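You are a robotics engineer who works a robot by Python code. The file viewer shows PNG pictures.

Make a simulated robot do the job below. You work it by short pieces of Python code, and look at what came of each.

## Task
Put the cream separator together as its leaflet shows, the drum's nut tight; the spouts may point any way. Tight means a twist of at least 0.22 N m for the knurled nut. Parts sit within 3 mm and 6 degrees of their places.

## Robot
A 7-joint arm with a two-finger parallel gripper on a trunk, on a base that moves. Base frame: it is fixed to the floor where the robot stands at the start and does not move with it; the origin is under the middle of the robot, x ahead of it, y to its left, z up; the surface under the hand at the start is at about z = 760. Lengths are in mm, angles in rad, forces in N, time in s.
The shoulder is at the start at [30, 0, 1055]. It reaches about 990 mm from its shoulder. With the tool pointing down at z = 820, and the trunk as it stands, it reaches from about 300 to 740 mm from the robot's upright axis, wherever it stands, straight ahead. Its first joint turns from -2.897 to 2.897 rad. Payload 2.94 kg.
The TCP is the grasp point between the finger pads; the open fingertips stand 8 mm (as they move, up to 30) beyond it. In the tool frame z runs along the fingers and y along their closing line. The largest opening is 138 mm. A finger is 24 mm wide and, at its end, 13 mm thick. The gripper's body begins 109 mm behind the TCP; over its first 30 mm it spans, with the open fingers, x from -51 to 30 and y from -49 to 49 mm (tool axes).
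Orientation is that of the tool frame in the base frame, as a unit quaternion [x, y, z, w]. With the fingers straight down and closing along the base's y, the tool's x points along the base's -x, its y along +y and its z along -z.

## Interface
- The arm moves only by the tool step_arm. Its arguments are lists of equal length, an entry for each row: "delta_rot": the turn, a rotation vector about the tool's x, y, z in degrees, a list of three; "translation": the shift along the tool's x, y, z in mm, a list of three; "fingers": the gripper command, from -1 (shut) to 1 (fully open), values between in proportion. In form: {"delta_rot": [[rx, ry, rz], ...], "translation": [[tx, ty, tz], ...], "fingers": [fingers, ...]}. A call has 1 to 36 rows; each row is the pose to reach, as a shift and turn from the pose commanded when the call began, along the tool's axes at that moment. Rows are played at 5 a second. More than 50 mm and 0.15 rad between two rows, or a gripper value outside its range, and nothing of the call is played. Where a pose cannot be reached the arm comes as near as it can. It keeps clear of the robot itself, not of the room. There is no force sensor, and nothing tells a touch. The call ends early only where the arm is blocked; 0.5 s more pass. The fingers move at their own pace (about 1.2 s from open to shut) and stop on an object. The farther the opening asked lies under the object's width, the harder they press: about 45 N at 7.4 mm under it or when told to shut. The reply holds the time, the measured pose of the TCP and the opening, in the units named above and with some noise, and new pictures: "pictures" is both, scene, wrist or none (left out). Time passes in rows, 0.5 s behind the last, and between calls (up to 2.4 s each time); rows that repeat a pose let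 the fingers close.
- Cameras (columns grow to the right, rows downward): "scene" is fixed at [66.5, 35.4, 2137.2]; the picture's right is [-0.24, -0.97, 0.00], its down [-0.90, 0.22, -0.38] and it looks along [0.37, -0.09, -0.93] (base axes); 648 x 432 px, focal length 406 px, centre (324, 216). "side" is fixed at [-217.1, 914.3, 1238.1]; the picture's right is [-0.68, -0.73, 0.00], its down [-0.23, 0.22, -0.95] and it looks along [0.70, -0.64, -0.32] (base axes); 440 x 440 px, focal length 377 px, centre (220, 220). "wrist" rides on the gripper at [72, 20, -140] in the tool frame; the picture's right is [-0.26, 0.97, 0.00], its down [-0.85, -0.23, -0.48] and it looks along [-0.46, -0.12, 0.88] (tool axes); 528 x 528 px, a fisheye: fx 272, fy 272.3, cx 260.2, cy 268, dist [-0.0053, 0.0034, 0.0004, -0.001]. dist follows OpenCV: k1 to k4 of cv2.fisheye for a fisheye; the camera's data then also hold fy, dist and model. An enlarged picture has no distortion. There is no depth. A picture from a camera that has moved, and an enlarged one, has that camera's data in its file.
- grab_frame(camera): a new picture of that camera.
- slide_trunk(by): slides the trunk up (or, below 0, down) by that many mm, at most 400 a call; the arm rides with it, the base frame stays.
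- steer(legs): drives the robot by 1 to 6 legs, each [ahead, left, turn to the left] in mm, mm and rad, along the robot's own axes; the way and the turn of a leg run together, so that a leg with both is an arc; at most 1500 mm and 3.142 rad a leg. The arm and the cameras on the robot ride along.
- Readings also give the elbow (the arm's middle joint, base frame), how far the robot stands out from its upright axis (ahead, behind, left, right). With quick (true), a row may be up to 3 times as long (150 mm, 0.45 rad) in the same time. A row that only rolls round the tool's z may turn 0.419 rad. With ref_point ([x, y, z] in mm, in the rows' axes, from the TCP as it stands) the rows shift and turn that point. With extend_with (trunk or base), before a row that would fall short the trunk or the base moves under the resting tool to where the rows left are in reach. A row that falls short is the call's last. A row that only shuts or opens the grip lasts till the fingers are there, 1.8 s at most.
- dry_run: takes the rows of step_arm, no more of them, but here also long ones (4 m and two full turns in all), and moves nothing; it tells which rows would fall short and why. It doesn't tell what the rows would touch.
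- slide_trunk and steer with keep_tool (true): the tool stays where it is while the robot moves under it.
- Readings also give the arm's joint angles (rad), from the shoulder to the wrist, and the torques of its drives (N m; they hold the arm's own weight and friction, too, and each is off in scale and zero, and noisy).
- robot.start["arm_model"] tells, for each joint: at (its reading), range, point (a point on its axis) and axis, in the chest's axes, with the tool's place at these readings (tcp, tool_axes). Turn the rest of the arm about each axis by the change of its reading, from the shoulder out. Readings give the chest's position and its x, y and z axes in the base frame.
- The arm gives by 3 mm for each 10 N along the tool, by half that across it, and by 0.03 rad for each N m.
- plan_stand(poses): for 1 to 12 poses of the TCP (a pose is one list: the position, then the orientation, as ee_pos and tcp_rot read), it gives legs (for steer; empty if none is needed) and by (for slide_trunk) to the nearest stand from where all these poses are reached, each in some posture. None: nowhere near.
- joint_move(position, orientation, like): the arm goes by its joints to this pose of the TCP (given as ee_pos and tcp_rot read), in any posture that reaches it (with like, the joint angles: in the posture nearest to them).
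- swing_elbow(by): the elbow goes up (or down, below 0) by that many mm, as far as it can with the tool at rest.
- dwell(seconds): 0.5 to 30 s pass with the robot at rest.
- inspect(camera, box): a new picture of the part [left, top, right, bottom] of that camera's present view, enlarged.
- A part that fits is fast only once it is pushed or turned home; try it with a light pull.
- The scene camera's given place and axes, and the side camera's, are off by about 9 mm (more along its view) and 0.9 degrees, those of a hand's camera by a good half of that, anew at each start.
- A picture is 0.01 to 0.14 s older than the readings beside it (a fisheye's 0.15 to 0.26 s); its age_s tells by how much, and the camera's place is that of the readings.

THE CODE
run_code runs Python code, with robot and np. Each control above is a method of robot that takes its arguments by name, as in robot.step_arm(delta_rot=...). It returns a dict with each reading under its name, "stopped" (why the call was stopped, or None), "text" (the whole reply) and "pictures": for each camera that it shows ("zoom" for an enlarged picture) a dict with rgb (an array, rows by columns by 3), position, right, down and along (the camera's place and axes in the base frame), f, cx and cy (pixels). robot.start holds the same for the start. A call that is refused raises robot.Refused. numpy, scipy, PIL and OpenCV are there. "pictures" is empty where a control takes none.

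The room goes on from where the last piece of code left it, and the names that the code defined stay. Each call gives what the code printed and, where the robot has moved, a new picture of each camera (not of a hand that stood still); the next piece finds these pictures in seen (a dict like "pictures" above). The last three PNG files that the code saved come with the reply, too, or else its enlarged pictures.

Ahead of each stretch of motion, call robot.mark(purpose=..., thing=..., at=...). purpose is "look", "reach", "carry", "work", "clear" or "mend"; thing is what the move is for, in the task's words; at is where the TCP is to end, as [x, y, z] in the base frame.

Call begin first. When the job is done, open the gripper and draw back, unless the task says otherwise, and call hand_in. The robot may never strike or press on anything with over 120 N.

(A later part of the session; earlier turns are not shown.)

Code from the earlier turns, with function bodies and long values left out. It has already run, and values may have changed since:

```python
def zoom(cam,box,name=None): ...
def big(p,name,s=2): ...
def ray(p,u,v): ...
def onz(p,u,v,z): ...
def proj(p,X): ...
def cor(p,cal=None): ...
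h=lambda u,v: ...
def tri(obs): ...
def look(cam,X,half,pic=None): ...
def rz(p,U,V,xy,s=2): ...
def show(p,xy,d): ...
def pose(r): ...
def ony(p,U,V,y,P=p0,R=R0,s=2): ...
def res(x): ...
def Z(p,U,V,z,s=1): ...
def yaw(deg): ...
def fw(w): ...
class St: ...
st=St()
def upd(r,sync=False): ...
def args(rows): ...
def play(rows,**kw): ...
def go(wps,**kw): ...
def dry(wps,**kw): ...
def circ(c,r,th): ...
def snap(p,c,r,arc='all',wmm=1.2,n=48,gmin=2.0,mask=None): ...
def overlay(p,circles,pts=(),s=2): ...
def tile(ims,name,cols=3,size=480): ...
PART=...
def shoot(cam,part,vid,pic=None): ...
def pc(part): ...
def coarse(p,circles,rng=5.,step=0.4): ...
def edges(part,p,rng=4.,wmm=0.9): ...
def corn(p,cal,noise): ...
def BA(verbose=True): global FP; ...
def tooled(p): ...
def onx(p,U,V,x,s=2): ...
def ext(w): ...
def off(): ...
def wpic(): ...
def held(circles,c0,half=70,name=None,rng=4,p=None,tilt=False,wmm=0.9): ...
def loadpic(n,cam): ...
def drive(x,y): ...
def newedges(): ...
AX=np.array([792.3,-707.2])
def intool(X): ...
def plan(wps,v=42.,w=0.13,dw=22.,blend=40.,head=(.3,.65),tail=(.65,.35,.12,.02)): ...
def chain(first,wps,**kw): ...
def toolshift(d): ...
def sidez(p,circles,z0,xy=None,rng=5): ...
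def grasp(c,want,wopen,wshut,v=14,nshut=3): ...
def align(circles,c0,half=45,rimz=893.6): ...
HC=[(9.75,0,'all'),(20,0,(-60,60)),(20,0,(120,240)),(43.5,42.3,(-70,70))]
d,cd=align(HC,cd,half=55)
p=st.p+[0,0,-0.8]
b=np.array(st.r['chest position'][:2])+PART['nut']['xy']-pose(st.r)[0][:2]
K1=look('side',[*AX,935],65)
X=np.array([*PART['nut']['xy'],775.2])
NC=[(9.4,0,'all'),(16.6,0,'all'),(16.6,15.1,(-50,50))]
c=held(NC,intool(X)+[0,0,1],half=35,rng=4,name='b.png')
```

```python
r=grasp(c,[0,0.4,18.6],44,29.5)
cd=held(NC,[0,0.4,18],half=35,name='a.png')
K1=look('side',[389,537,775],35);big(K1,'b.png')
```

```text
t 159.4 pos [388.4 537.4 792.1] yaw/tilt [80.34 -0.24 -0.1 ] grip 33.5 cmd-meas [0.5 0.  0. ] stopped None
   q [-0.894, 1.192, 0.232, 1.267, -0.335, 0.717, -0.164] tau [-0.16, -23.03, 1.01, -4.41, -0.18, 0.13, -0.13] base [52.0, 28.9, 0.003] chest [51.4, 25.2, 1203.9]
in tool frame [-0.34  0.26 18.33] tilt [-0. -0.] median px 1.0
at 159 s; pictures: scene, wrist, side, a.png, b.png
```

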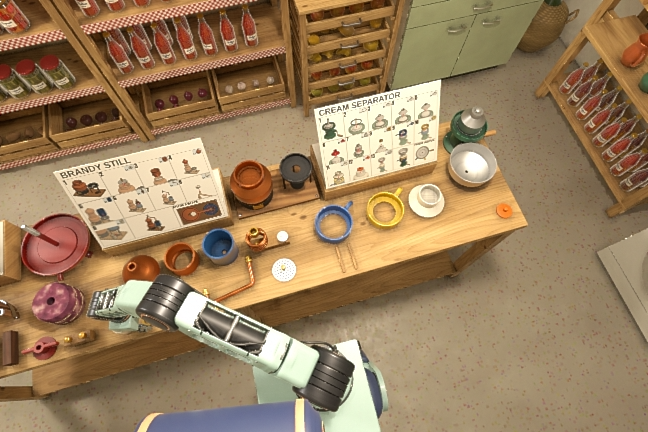

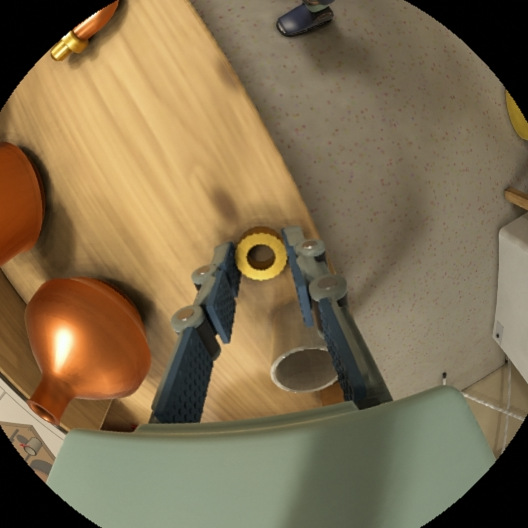

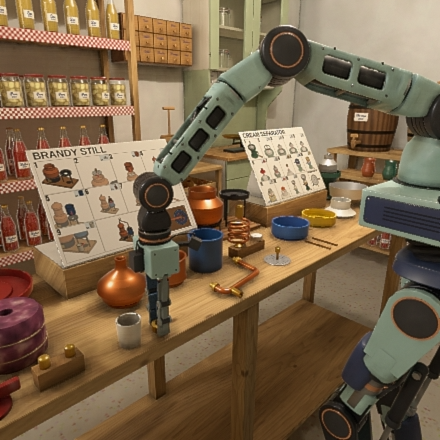

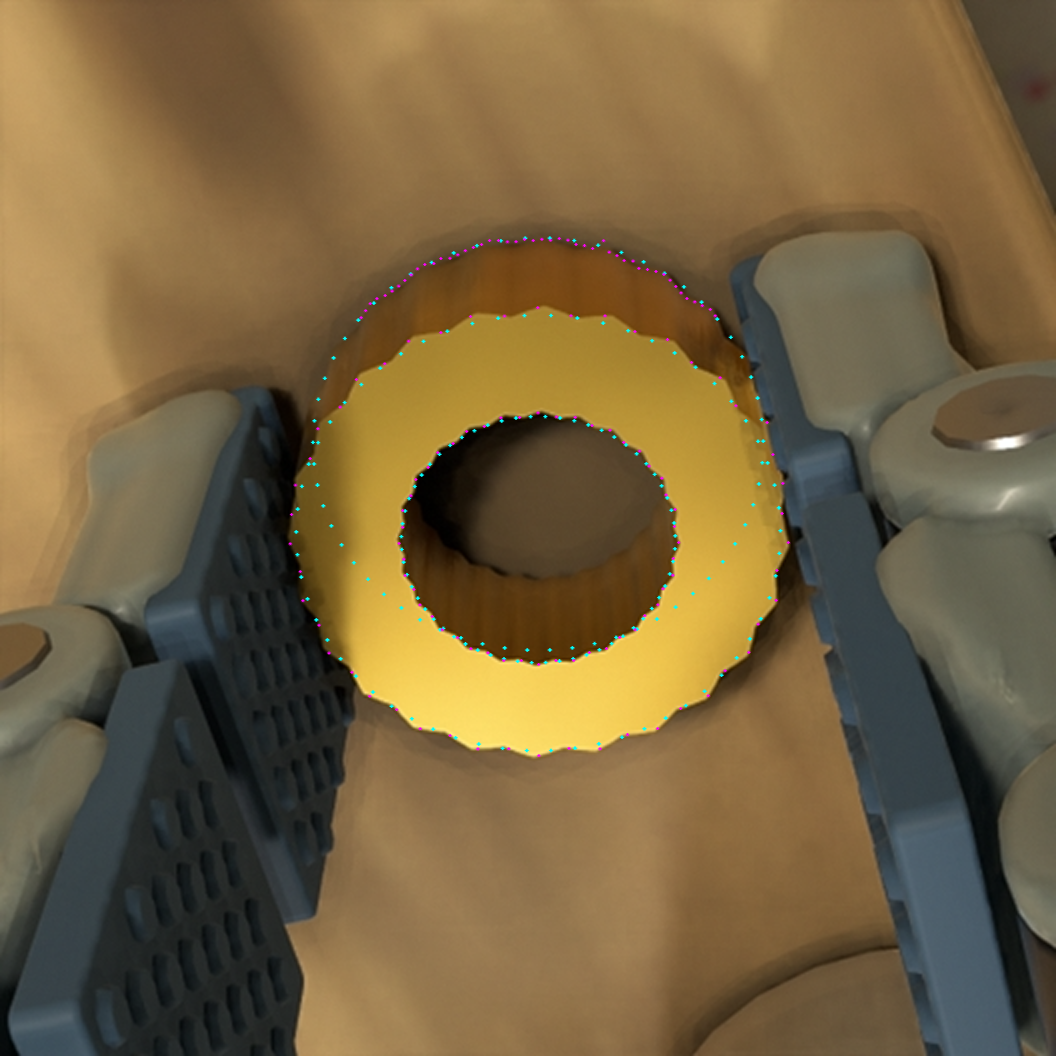

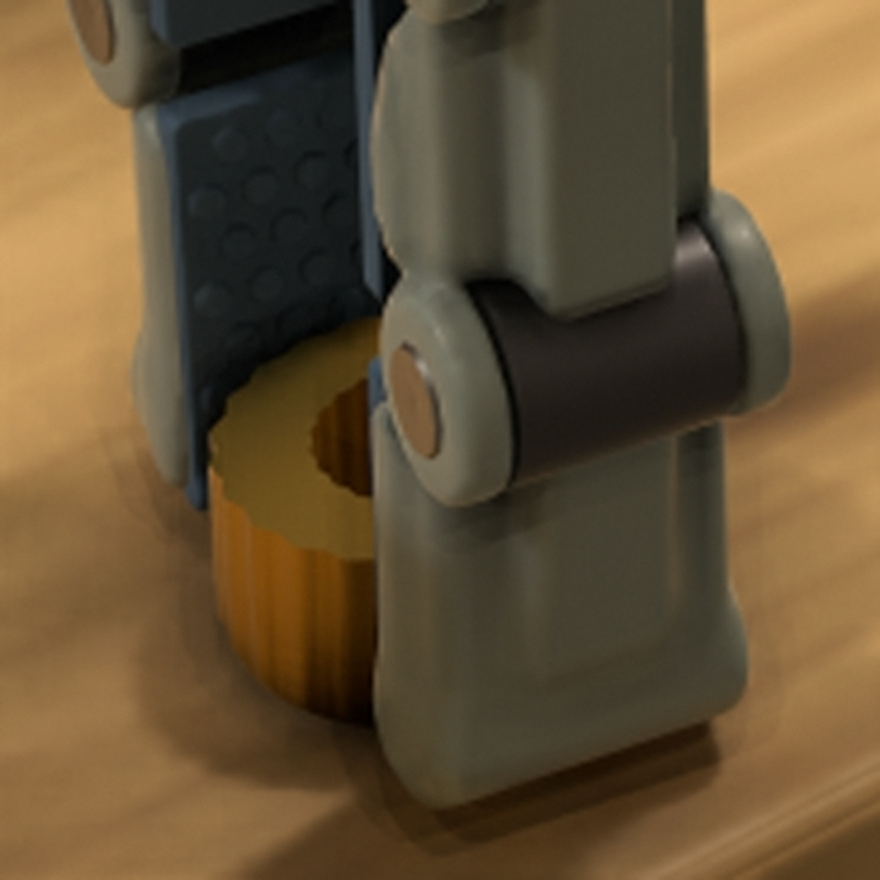

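```python
robot.mark(purpose='carry',thing='knurled nut',at=[791,-705,1010])
b=np.array(st.r['chest position'][:2])
wps=[(st.p+[0,0,40],),(st.p+[10,-15,170],yaw(88)),([b[0]+540,b[1]-20,1050],yaw(158))]
kw=dict(v=[22,40,44],blend=[15,60],tail=(.65,.3,.1))
dry(wps,**kw)
r=go(wps,**kw)
if r['grip_width']>31:
    r=drive(100,-685)
    H=np.array([790.6,-705.3])
    wps=[([*H,1050],yaw(158)),([*H,1022],)]
    dry(wps,v=[40,18],blend=12)
    r=go(wps,v=[40,18],blend=12)
    d,cd=align(NC,cd,half=35)
    ch=held([(43.5,42.3,(-100,100)),(20,0,(-40,40))],intool([*AX,971.3]),half=55,rng=4,name='c.png');print(pose(st.r)[1].apply(ch-cd))
```

```text
21 rows
every row is in reach
t 164.0 pos [ 591.     5.6 1049.6] yaw/tilt [157.85  -0.2   -0.16] grip 33.5 cmd-meas [ 0.4 -0.4  0.4] stopped None
   q [0.501, 0.593, 0.628, 1.688, -0.408, 0.991, -2.482] tau [-1.04, -17.2, 2.33, -5.87, -0.2, 0.19, -0.06] base [52.0, 28.9, 0.003] chest [51.6, 25.3, 1203.9]
t 170.7 pos [ 640.3 -706.2 1051.5] yaw/tilt [157.85  -0.18  -0.27] grip 33.5 cmd-meas [0. 0. 0.] stopped None
   q [0.499, 0.593, 0.628, 1.688, -0.408, 0.99, -2.48] tau [-0.06, -17.78, 2.56, -5.45, -0.02, -0.03, -0.11] base [96.8, -683.9, 0.002] chest [99.1, -685.8, 1204.5]
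10 rows
every row is in reach
t 172.8 pos [ 789.7 -704.6 1019.6] yaw/tilt [157.85  -0.18  -0.27] grip 33.5 cmd-meas [ 0.9 -0.7  2.4] stopped None
   q [0.264, 1.035, 0.55, 0.93, -0.492, 1.281, -2.564] tau [-0.02, -25.18, 2.6, -5.81, -0.14, 0.04, -0.07] base [96.8, -683.9, 0.002] chest [99.3, -685.6, 1204.5]
in tool frame [ 0.44  0.54 16.67] tilt [0.4 0.7] median px 1.29
in tool frame [  1.14   0.78 128.53] tilt [-0. -0.] median px 0.21
to axis [ 0.91 -1.01] part z 1005.5
in tool frame [ 1.26  1.03 51.99] tilt [-0. -0.] median px 0.15
[  0.68570521  -0.92790438 -35.32296563]
at 173 s; pictures: scene, wrist, side, a.png, b.png, c.png
```

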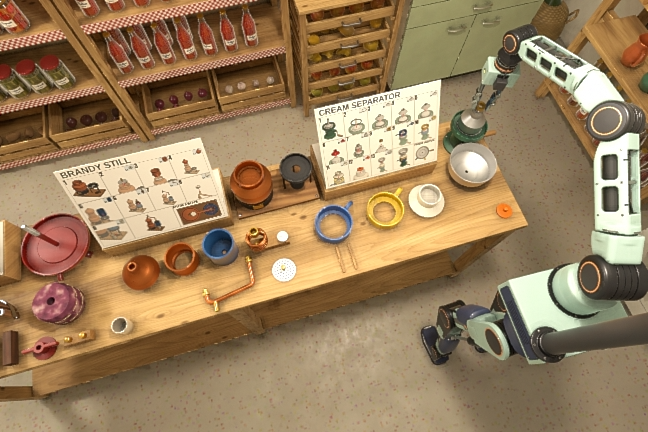

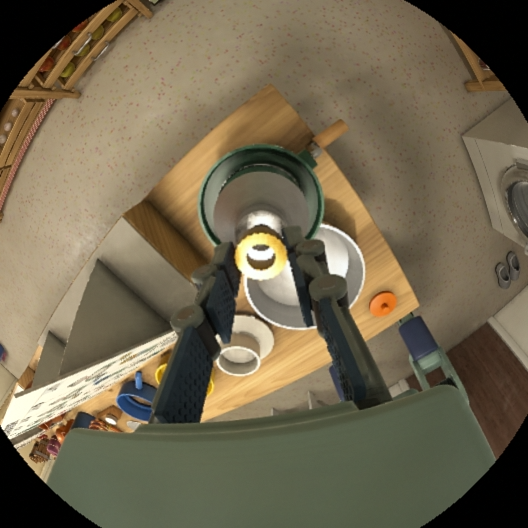

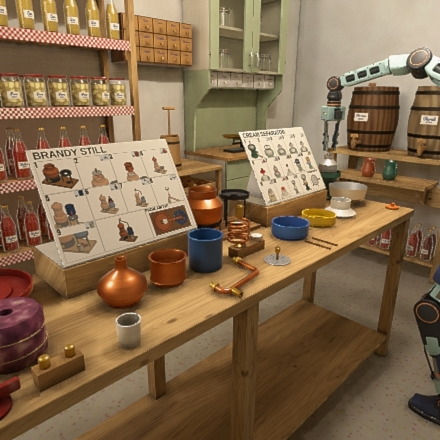

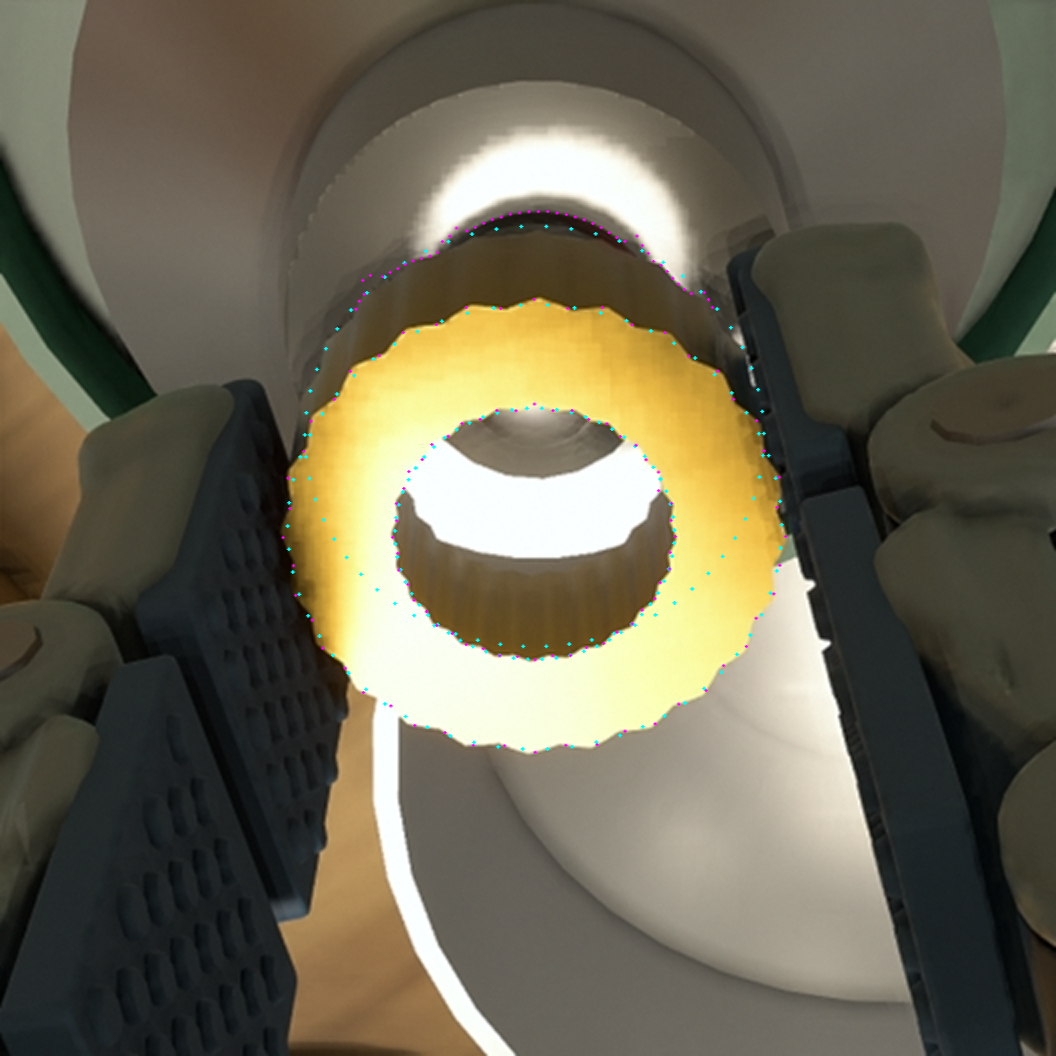

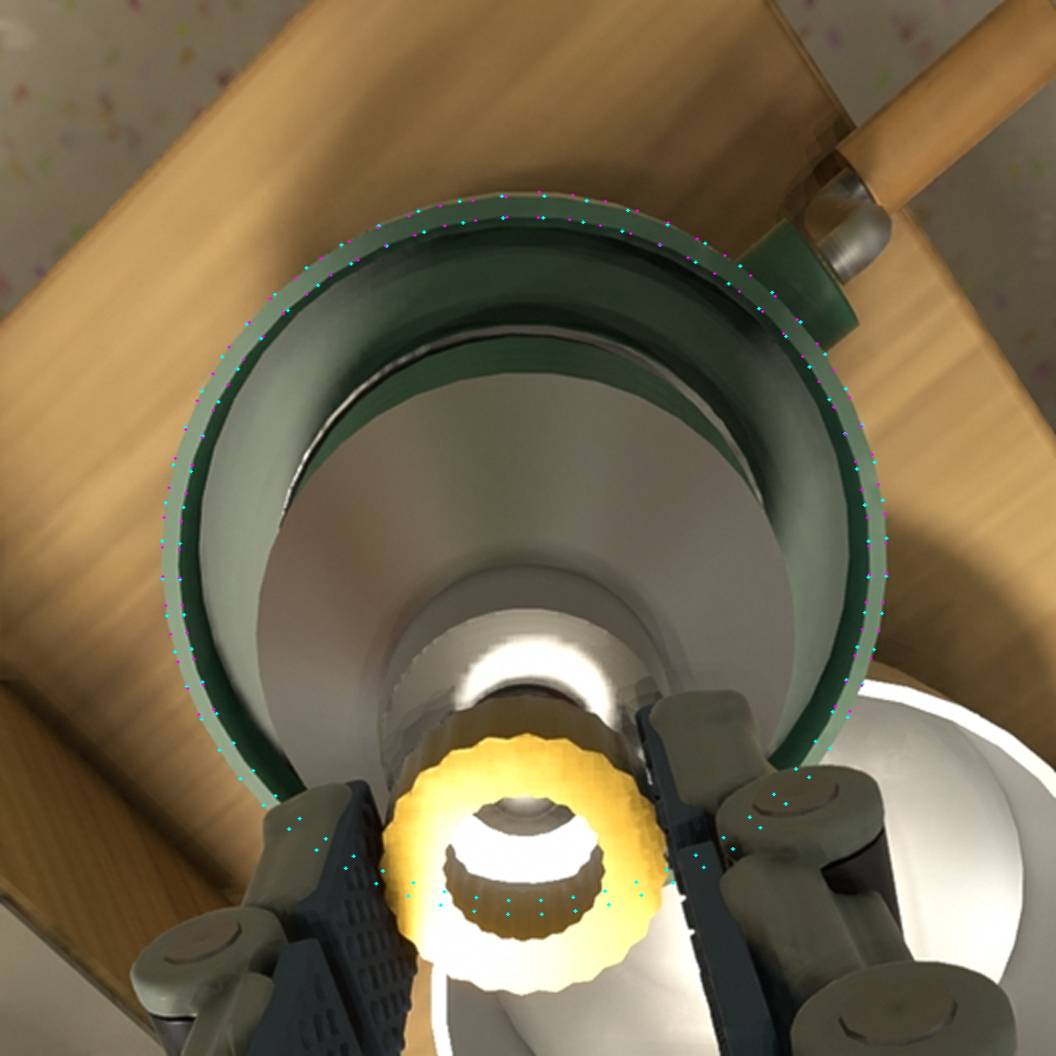

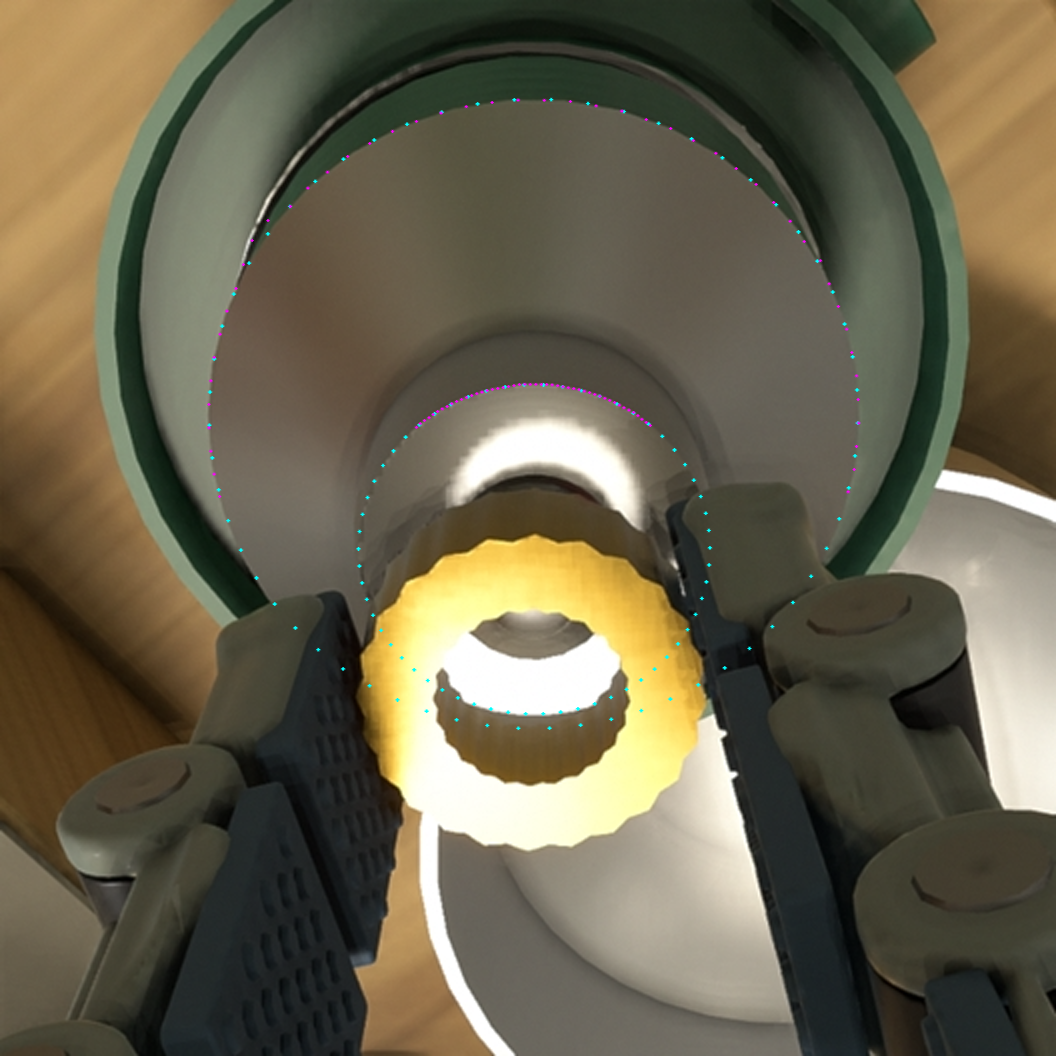

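```python
p=st.p+[0.9,-1.0,0]
r=go([(p+[0,0,-4],),(p+[0,0,-14.5],)],v=[4,3.5],blend=1,head=(.6,),tail=(.5,.1))
HT=[(43.5,42.3,(-100,100)),(20,0,(-45,45))]
def nutstate(name='a.png'):
    cn=held([(9.4,0,'all'),(16.7,0,'all')],[0,0.4,17.7],half=35,rng=1.5)
    ch=held(HT,intool([*AX,971.3])*[0,0,1]+[0,0.4,2],half=55,rng=3,name=name)
    print('nut top over hood',round(ch[2]-cn[2],1));return cn,ch
cn,ch=nutstate()
K1=look('side',[*AX,985],30);big(K1,'b.png')
```

```text
t 174.1 pos [ 789.5 -705.2 1007.2] yaw/tilt [ 1.5785e+02 -9.0000e-02 -1.3000e-01] grip 33.5 cmd-meas [ 2.  -1.1  0.3] stopped None
   q [0.264, 1.052, 0.545, 0.935, -0.496, 1.26, -2.564] tau [0.15, -24.47, 2.44, -5.42, -0.35, -0.16, -0.08] base [96.8, -683.9, 0.002] chest [99.0, -685.5, 1204.5]
in tool frame [-0.49  0.18 18.9 ] tilt [-0. -0.] median px 0.89
in tool frame [ 0.31  0.63 38.37] tilt [-0. -0.] median px 0.17
nut top over hood 19.5
at 174 s; pictures: scene, wrist, side, a.png, b.png
```

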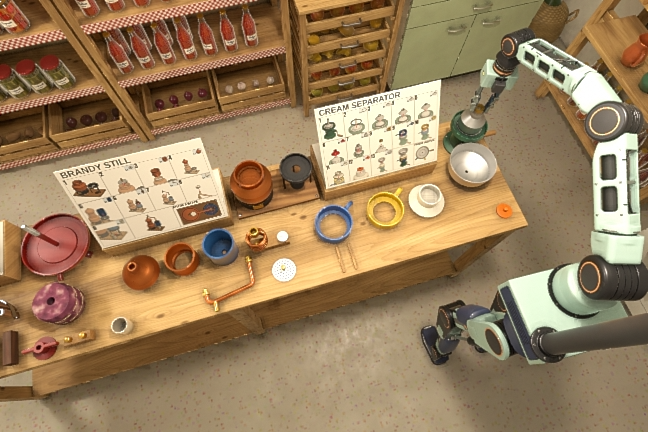

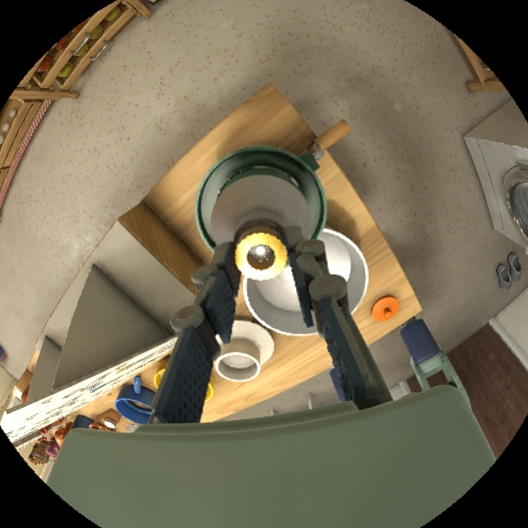

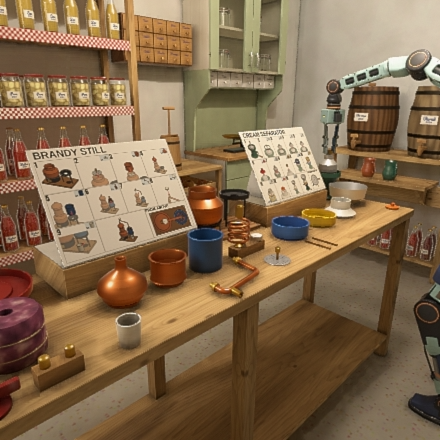

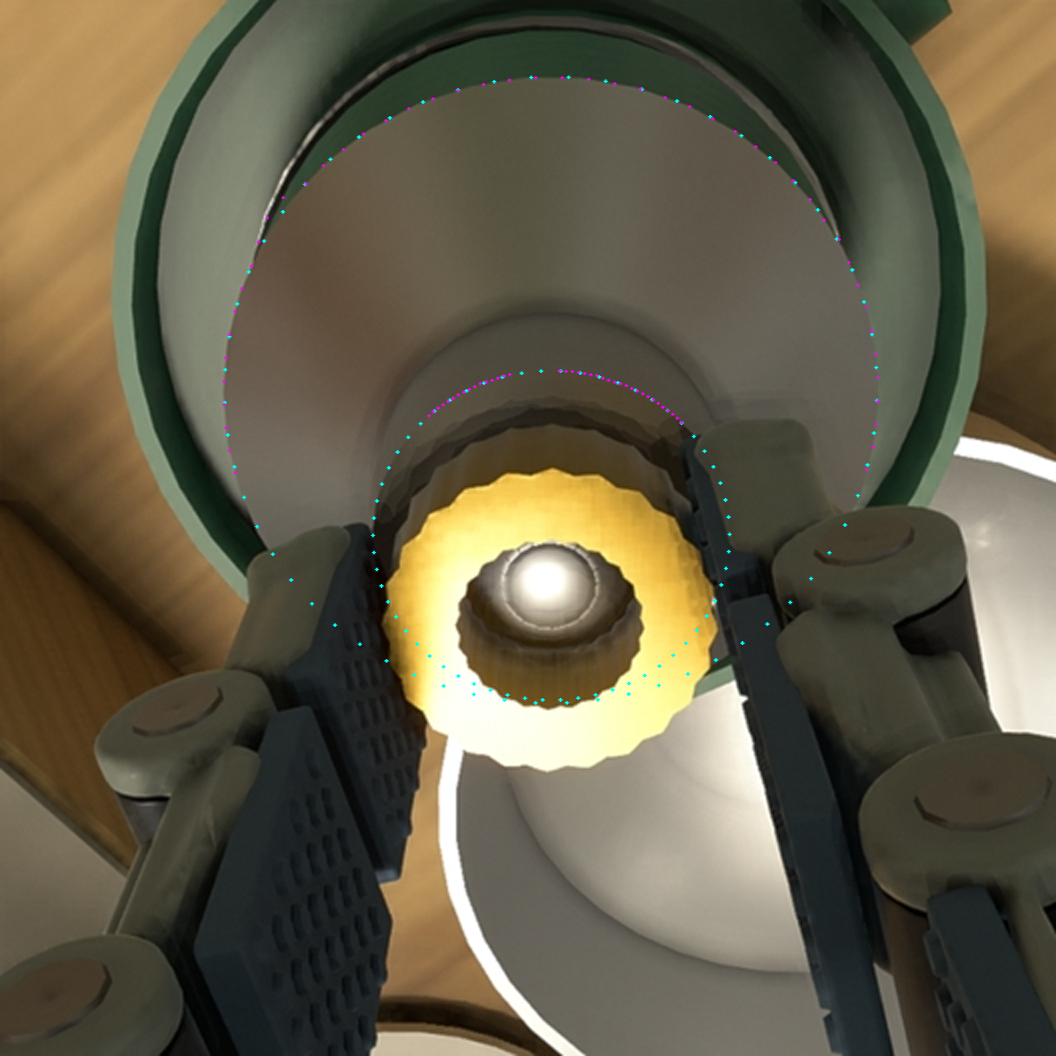

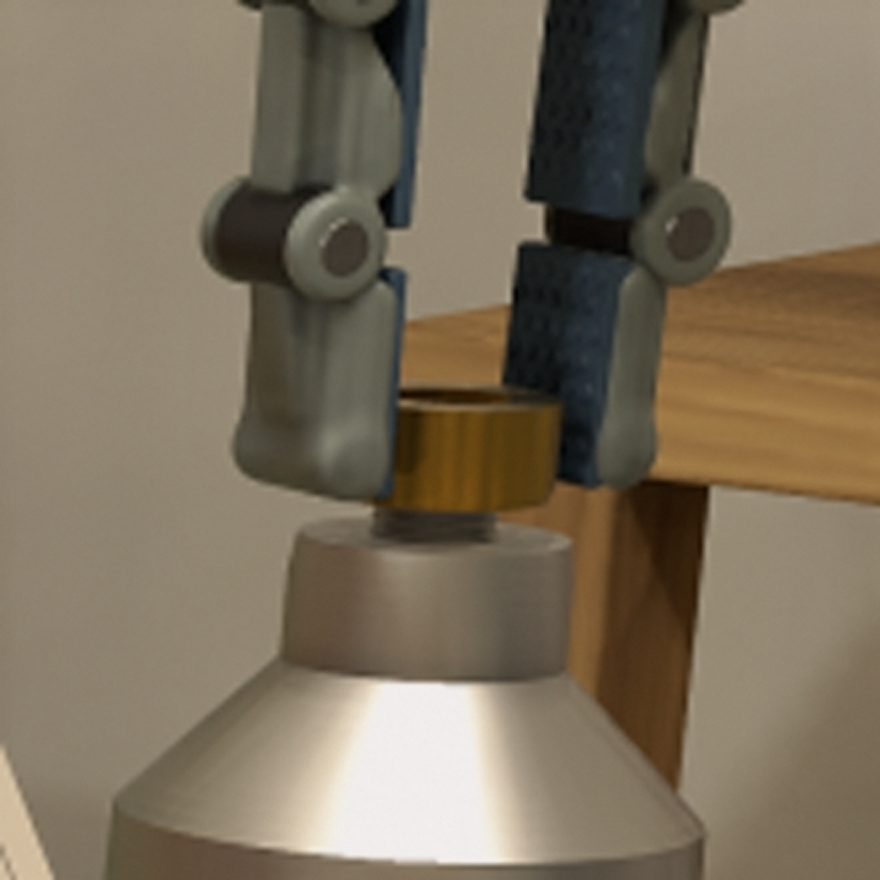

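```python
robot.mark(purpose='work',thing='knurled nut',at=[791,-705,1002])
st.yaw=158.
def twist(deg,dz,step=17.,w=None,pre=[],dxy=(0,0),head=(.4,.75),tail=(.6,.25,.05)):
    m=max(0,int(np.ceil(abs(deg)/step-sum(head)-sum(tail))));sp=np.r_[head,np.ones(m),tail];s=np.cumsum(sp)/sp.sum()
    p=st.p.copy() if not pre else pre[-1][0]
    rows=pre+[(p+np.array([*dxy,dz])*a,yaw(st.yaw+deg*a),st.w if w is None else w) for a in s]
    r=play(rows);st.yaw+=deg;return r
try:
    r=twist(-158,-1.8)
except robot.Refused as e:
    print('refused',e)
cn,ch=nutstate()
K1=look('side',[*AX,985],30);big(K1,'b.png')
```

```text
t 177.1 pos [ 790.8 -706.5 1005.9] yaw/tilt [-0.34 -0.34  0.23] grip 33.5 cmd-meas [ 0.7  0.2 -0.2] stopped None
   q [0.047, 0.998, 0.033, 0.935, -0.024, 1.201, -0.016] tau [-0.1, -21.84, 0.02, -4.84, 0.1, 0.64, 0.01] base [96.8, -683.9, 0.002] chest [98.9, -685.6, 1204.5]
in tool frame [-0.68  0.24 18.64] tilt [-0.  0.] median px 0.75
in tool frame [ 3.000e-01 -1.000e-02  3.695e+01] tilt [-0. -0.] median px 0.24
nut top over hood 18.3
at 177 s; pictures: scene, wrist, side, a.png, b.png
```

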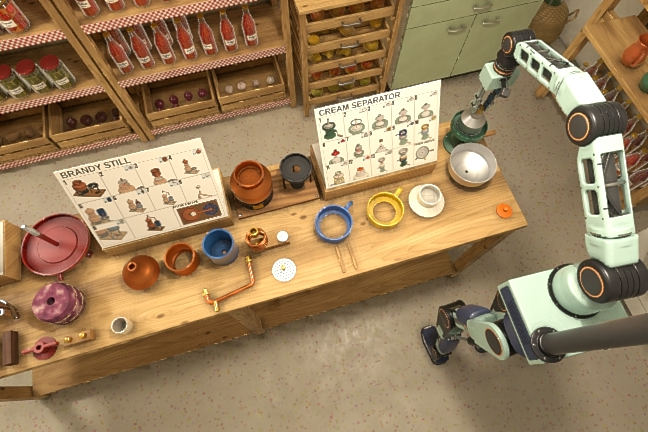

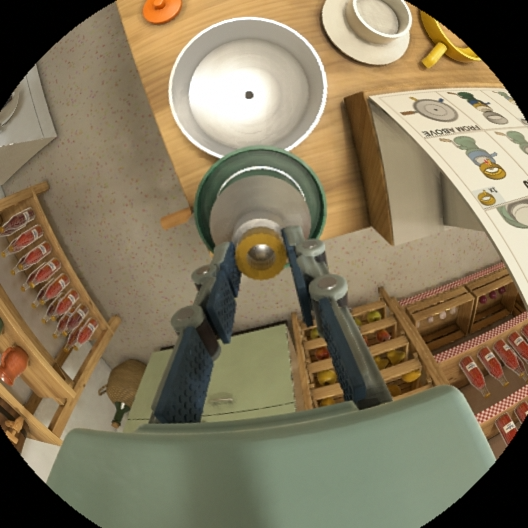

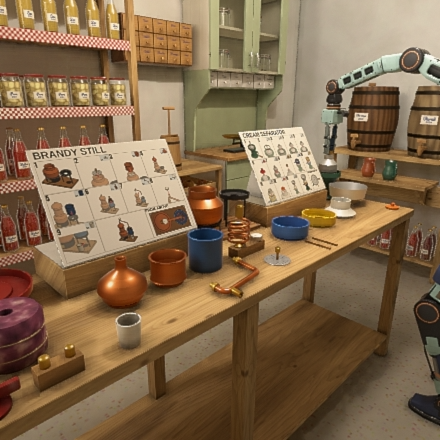

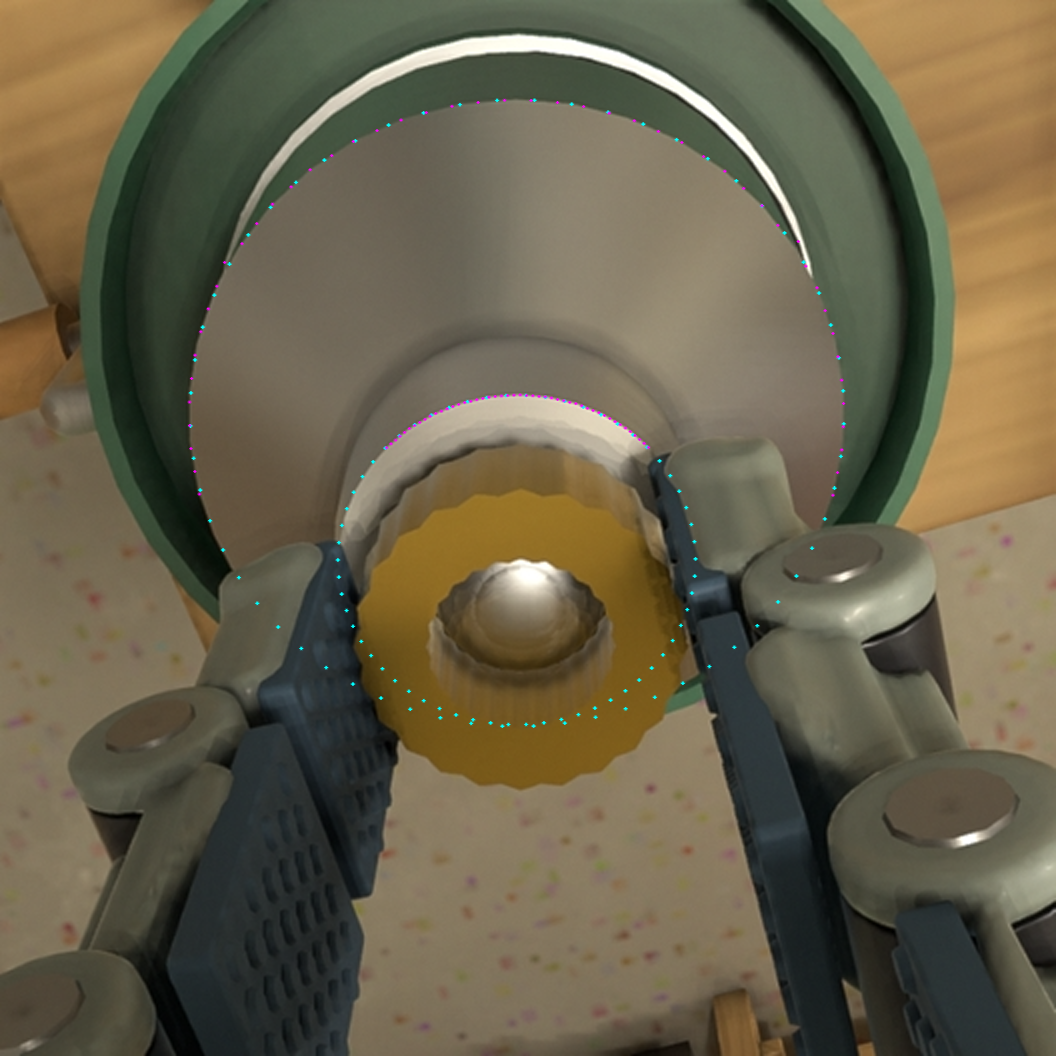

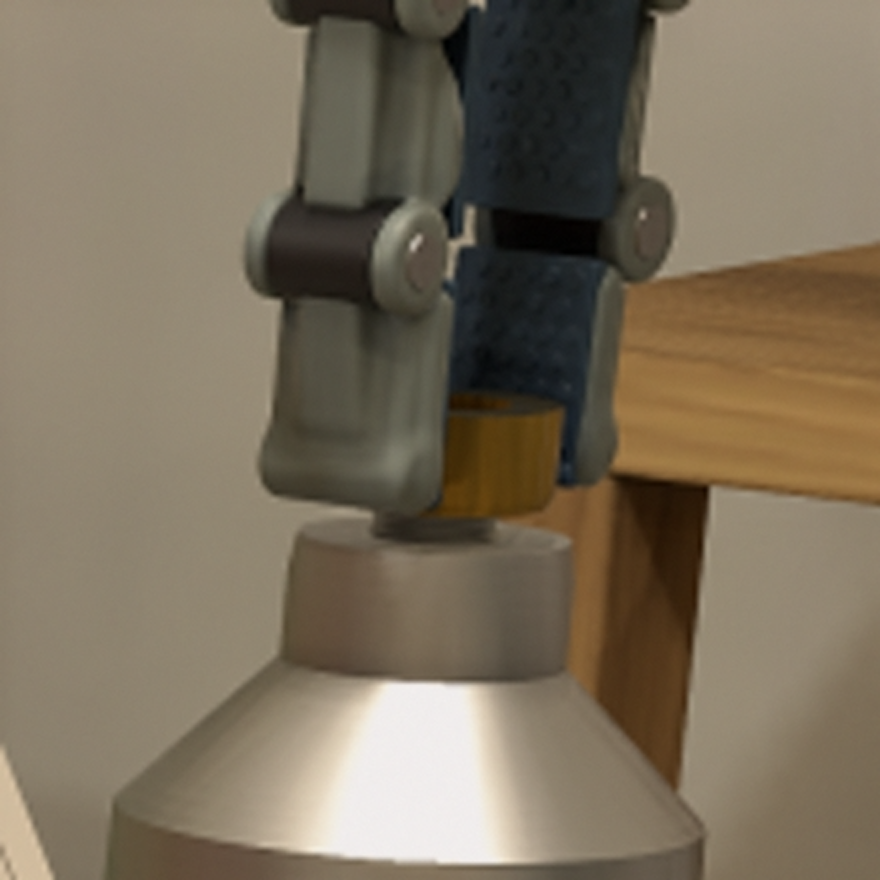

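```python
r=twist(-160,-0.9)
cn,ch=nutstate()
K1=look('side',[*AX,985],30);big(K1,'b.png')
```

```text
t 179.8 pos [ 790.2 -706.4 1004.8] yaw/tilt [-1.6008e+02 -1.1000e-01  2.0000e-02] grip 33.5 cmd-meas [1.3 0.1 0. ] stopped None
   q [-0.176, 1.044, -0.483, 0.934, 0.44, 1.246, 2.566] tau [-0.3, -22.54, -3.41, -5.43, -0.02, 0.1, -0.05] base [96.8, -683.9, 0.002] chest [98.9, -685.5, 1204.4]
in tool frame [-0.53  0.16 18.27] tilt [0. 0.] median px 0.87
in tool frame [ 0.23  0.75 35.66] tilt [ 0. -0.] median px 0.17
nut top over hood 17.4
at 180 s; pictures: scene, wrist, side, a.png, b.png
```

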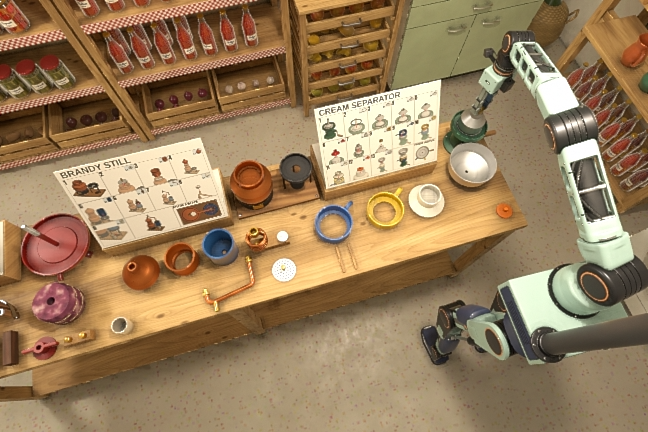

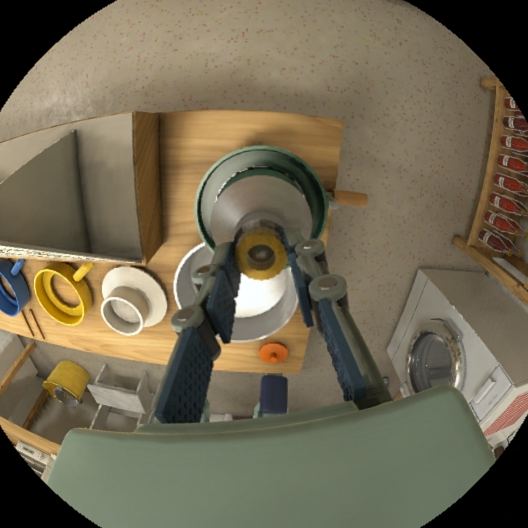

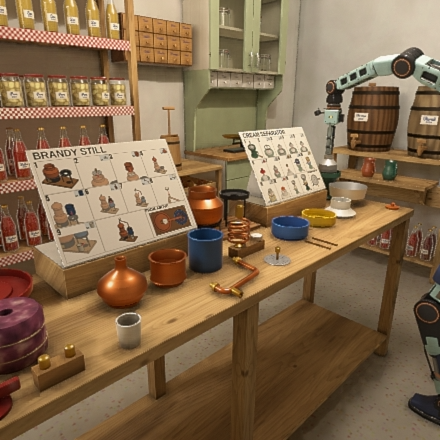

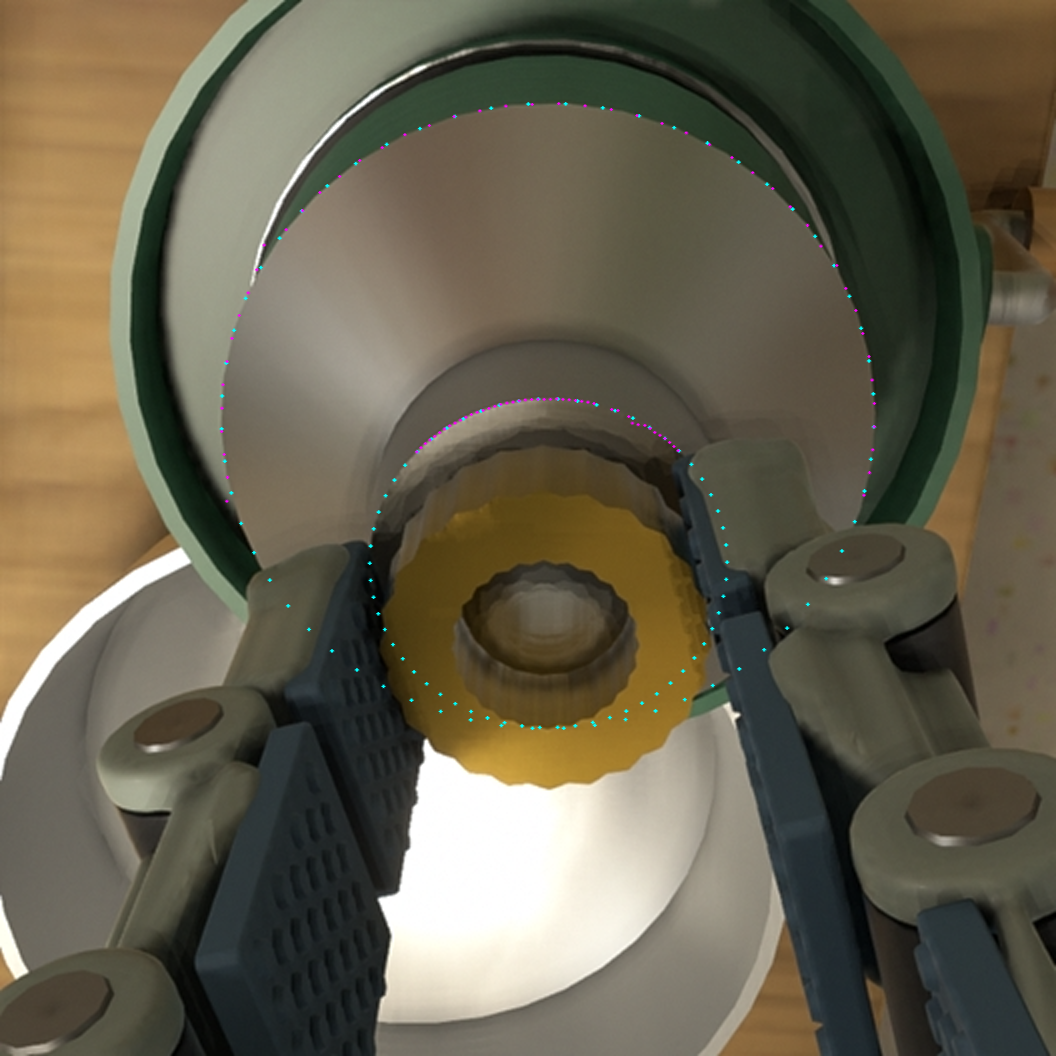

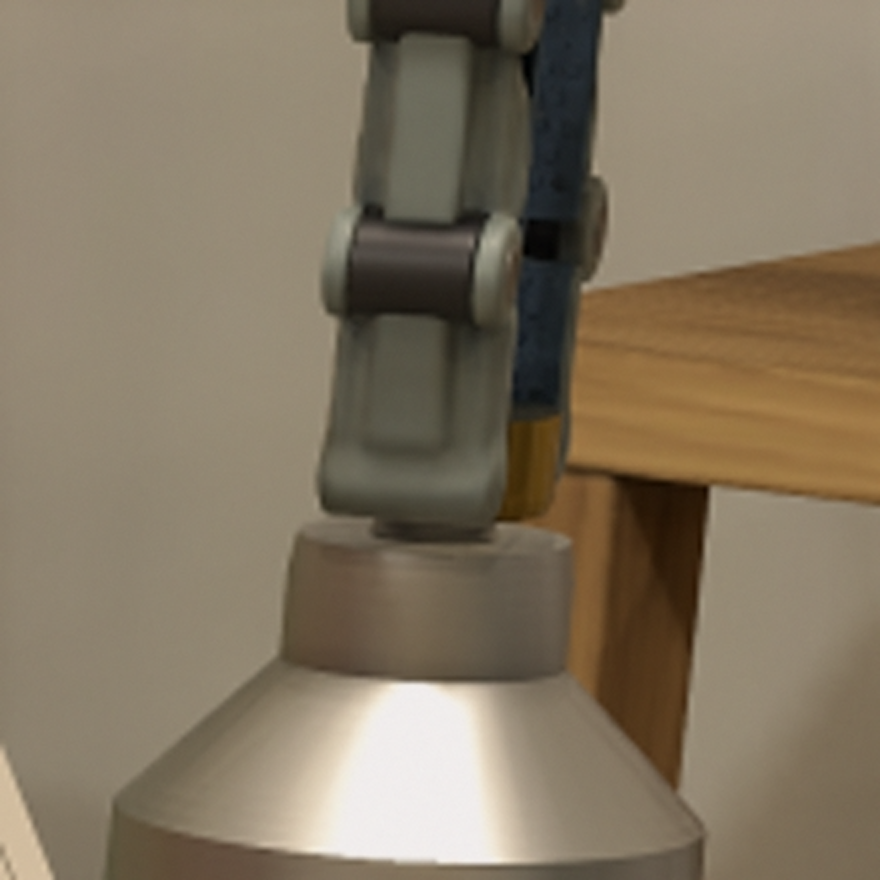

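```python
def rewind(deg,dz=0.):
    p=st.p+[0,0,dz]
    return twist(deg,0,step=22.,w=46.,pre=[(p,st.R,40.),(p,st.R,46.)],head=(.5,),tail=(.6,.2))
r=rewind(318,1.2)
cn,ch=nutstate()
pre=[(st.p.copy(),st.R,29.5)]*3
r=twist(-318,-1.8,pre=pre,w=29.5)
cn,ch=nutstate()
K1=look('side',[*AX,985],30);big(K1,'b.png')
```

```text
t 184.1 pos [ 791.1 -705.5 1005.6] yaw/tilt [ 1.5799e+02 -4.0000e-02  2.2000e-01] grip 46.1 cmd-meas [ 0.4 -0.8  0.4] stopped None
   q [0.258, 1.058, 0.529, 0.927, -0.475, 1.258, -2.578] tau [-1.11, -24.63, 2.48, -6.38, -0.15, 0.19, -0.09] base [96.8, -683.9, 0.002] chest [99.2, -685.8, 1204.5]
in tool frame [-0.68  0.87 17.44] tilt [-0.  0.] median px 0.81
in tool frame [ 0.09  1.28 35.23] tilt [0. 0.] median px 0.12
nut top over hood 17.8
t 189.8 pos [ 790.2 -705.5 1002.6] yaw/tilt [-1.6008e+02 -1.1000e-01  2.0000e-02] grip 32.3 cmd-meas [ 1.3 -0.8  1.6] stopped None
   q [-0.185, 1.049, -0.499, 0.937, 0.454, 1.244, 2.56] tau [-0.81, -24.78, -3.81, -5.89, 0.07, 0.03, -0.05] base [96.8, -683.9, 0.002] chest [99.2, -685.6, 1204.5]
in tool frame [-0.8   0.22 17.67] tilt [ 0. -0.] median px 1.16
in tool frame [-0.24  0.63 33.88] tilt [-0. -0.] median px 0.18
nut top over hood 16.2
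at 190 s; pictures: scene, wrist, side, a.png, b.png
```

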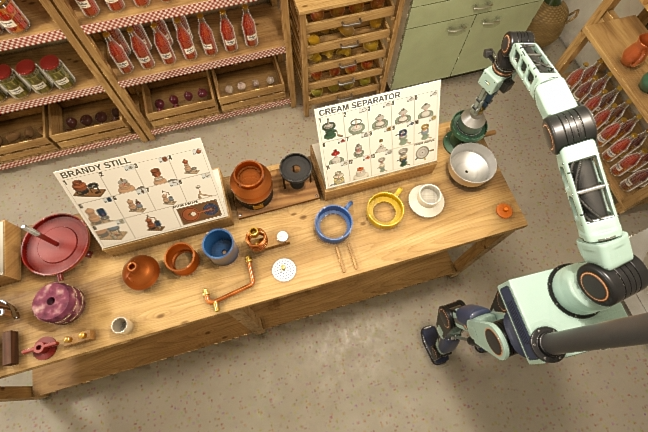

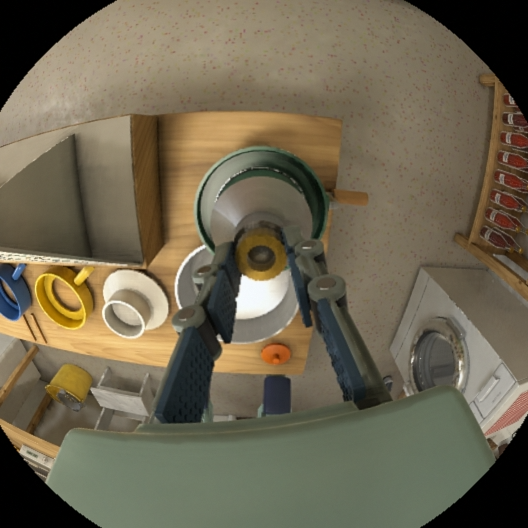

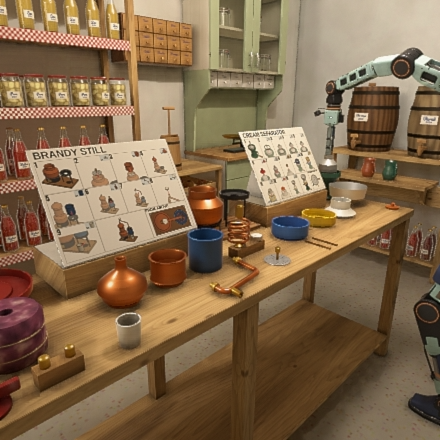

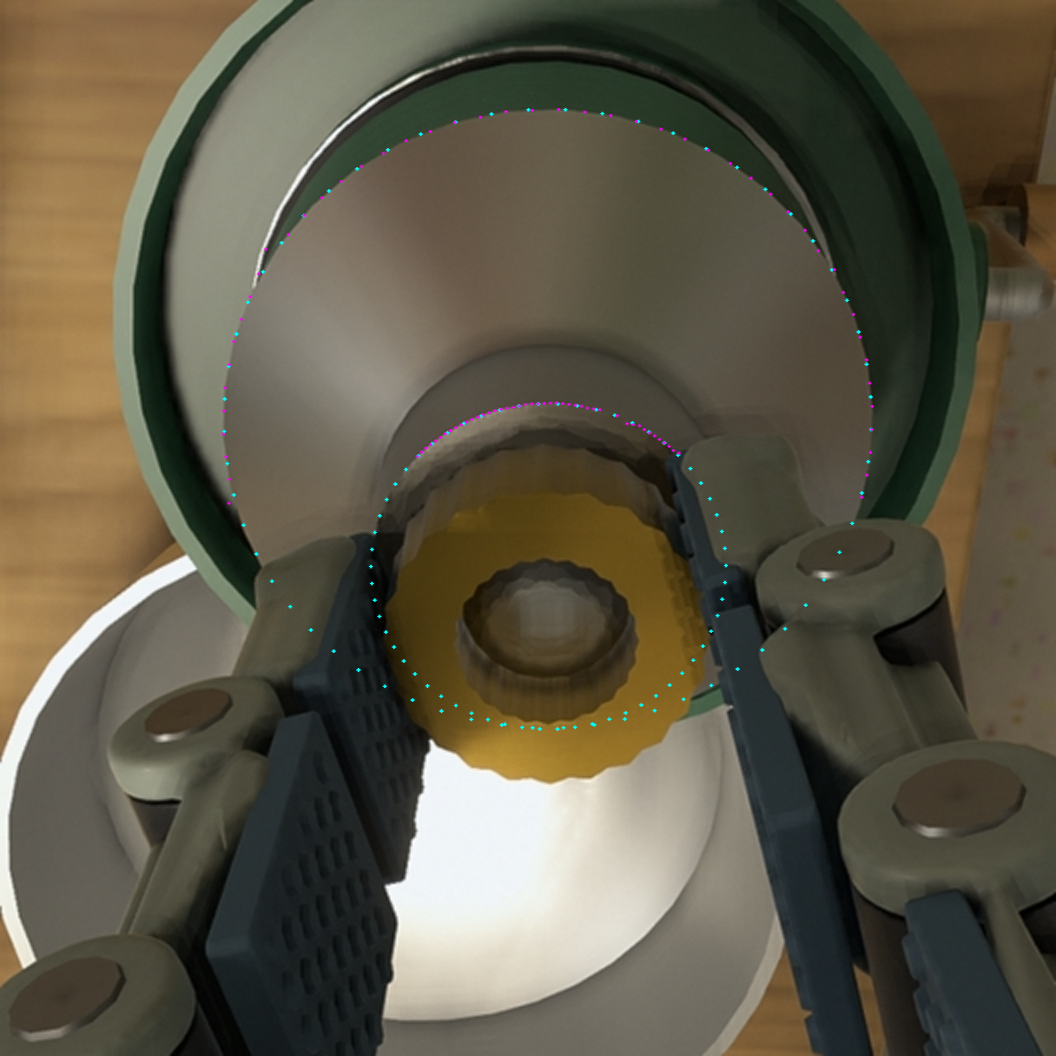

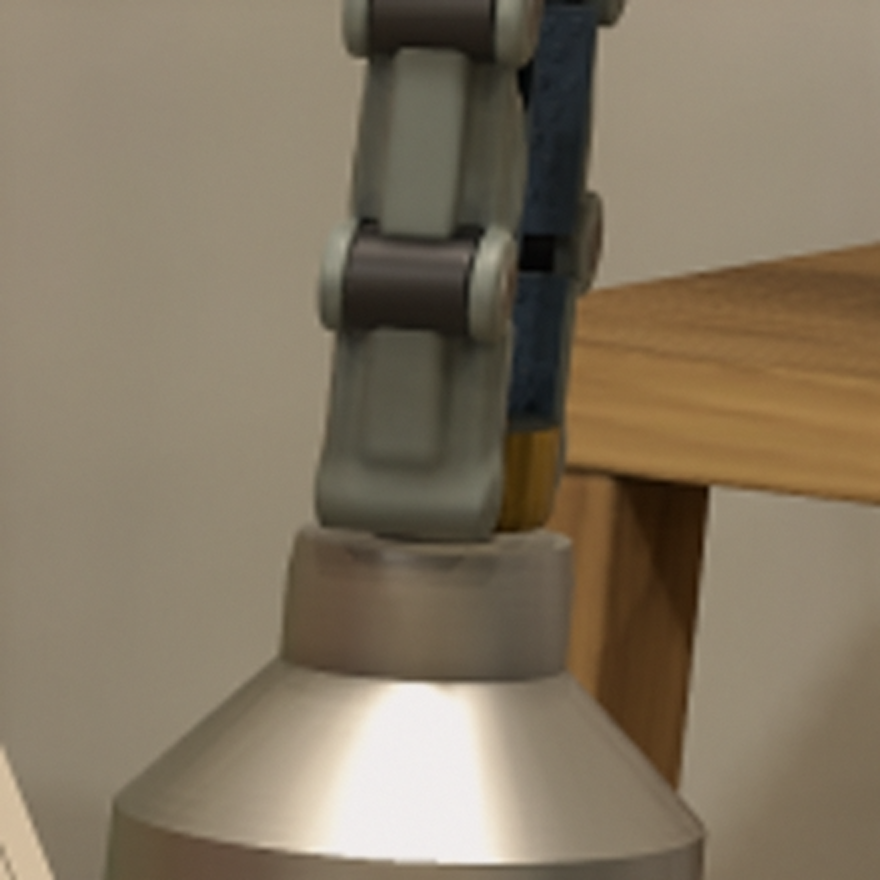

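```python
r=rewind(320,0.)
K1=look('side',[*AX,985],30);big(K1,'a.png')
pre=[(st.p.copy(),st.R,29.5)]*3
r=twist(-150,-0.8,pre=pre,w=29.5,tail=(.6,.2))
print('tau7',r['joint torques'][6])
K1=look('side',[*AX,985],30);big(K1,'b.png')
```

```text
t 194.5 pos [ 790.6 -707.6 1001.9] yaw/tilt [ 1.5985e+02 -6.0000e-02  3.4000e-01] grip 45.6 cmd-meas [0.9 1.3 2.3] stopped None
   q [0.26, 1.059, 0.527, 0.93, -0.475, 1.253, -2.615] tau [-0.41, -24.19, 2.93, -5.52, 0.01, 0.01, -0.04] base [96.8, -683.9, 0.002] chest [99.2, -685.8, 1204.5]
t 197.9 pos [ 791.  -707.2 1002.1] yaw/tilt [ 9.98 -0.22  0.13] grip 32.6 cmd-meas [0.5 0.9 1.3] stopped None
   q [0.063, 1.004, 0.068, 0.935, -0.058, 1.201, -0.18] tau [-0.31, -25.02, -0.42, -6.23, -0.08, 0.15, -0.05] base [96.8, -683.9, 0.002] chest [99.9, -684.8, 1202.6]
tau7 -0.05
at 198 s; pictures: scene, wrist, side, a.png, b.png
```

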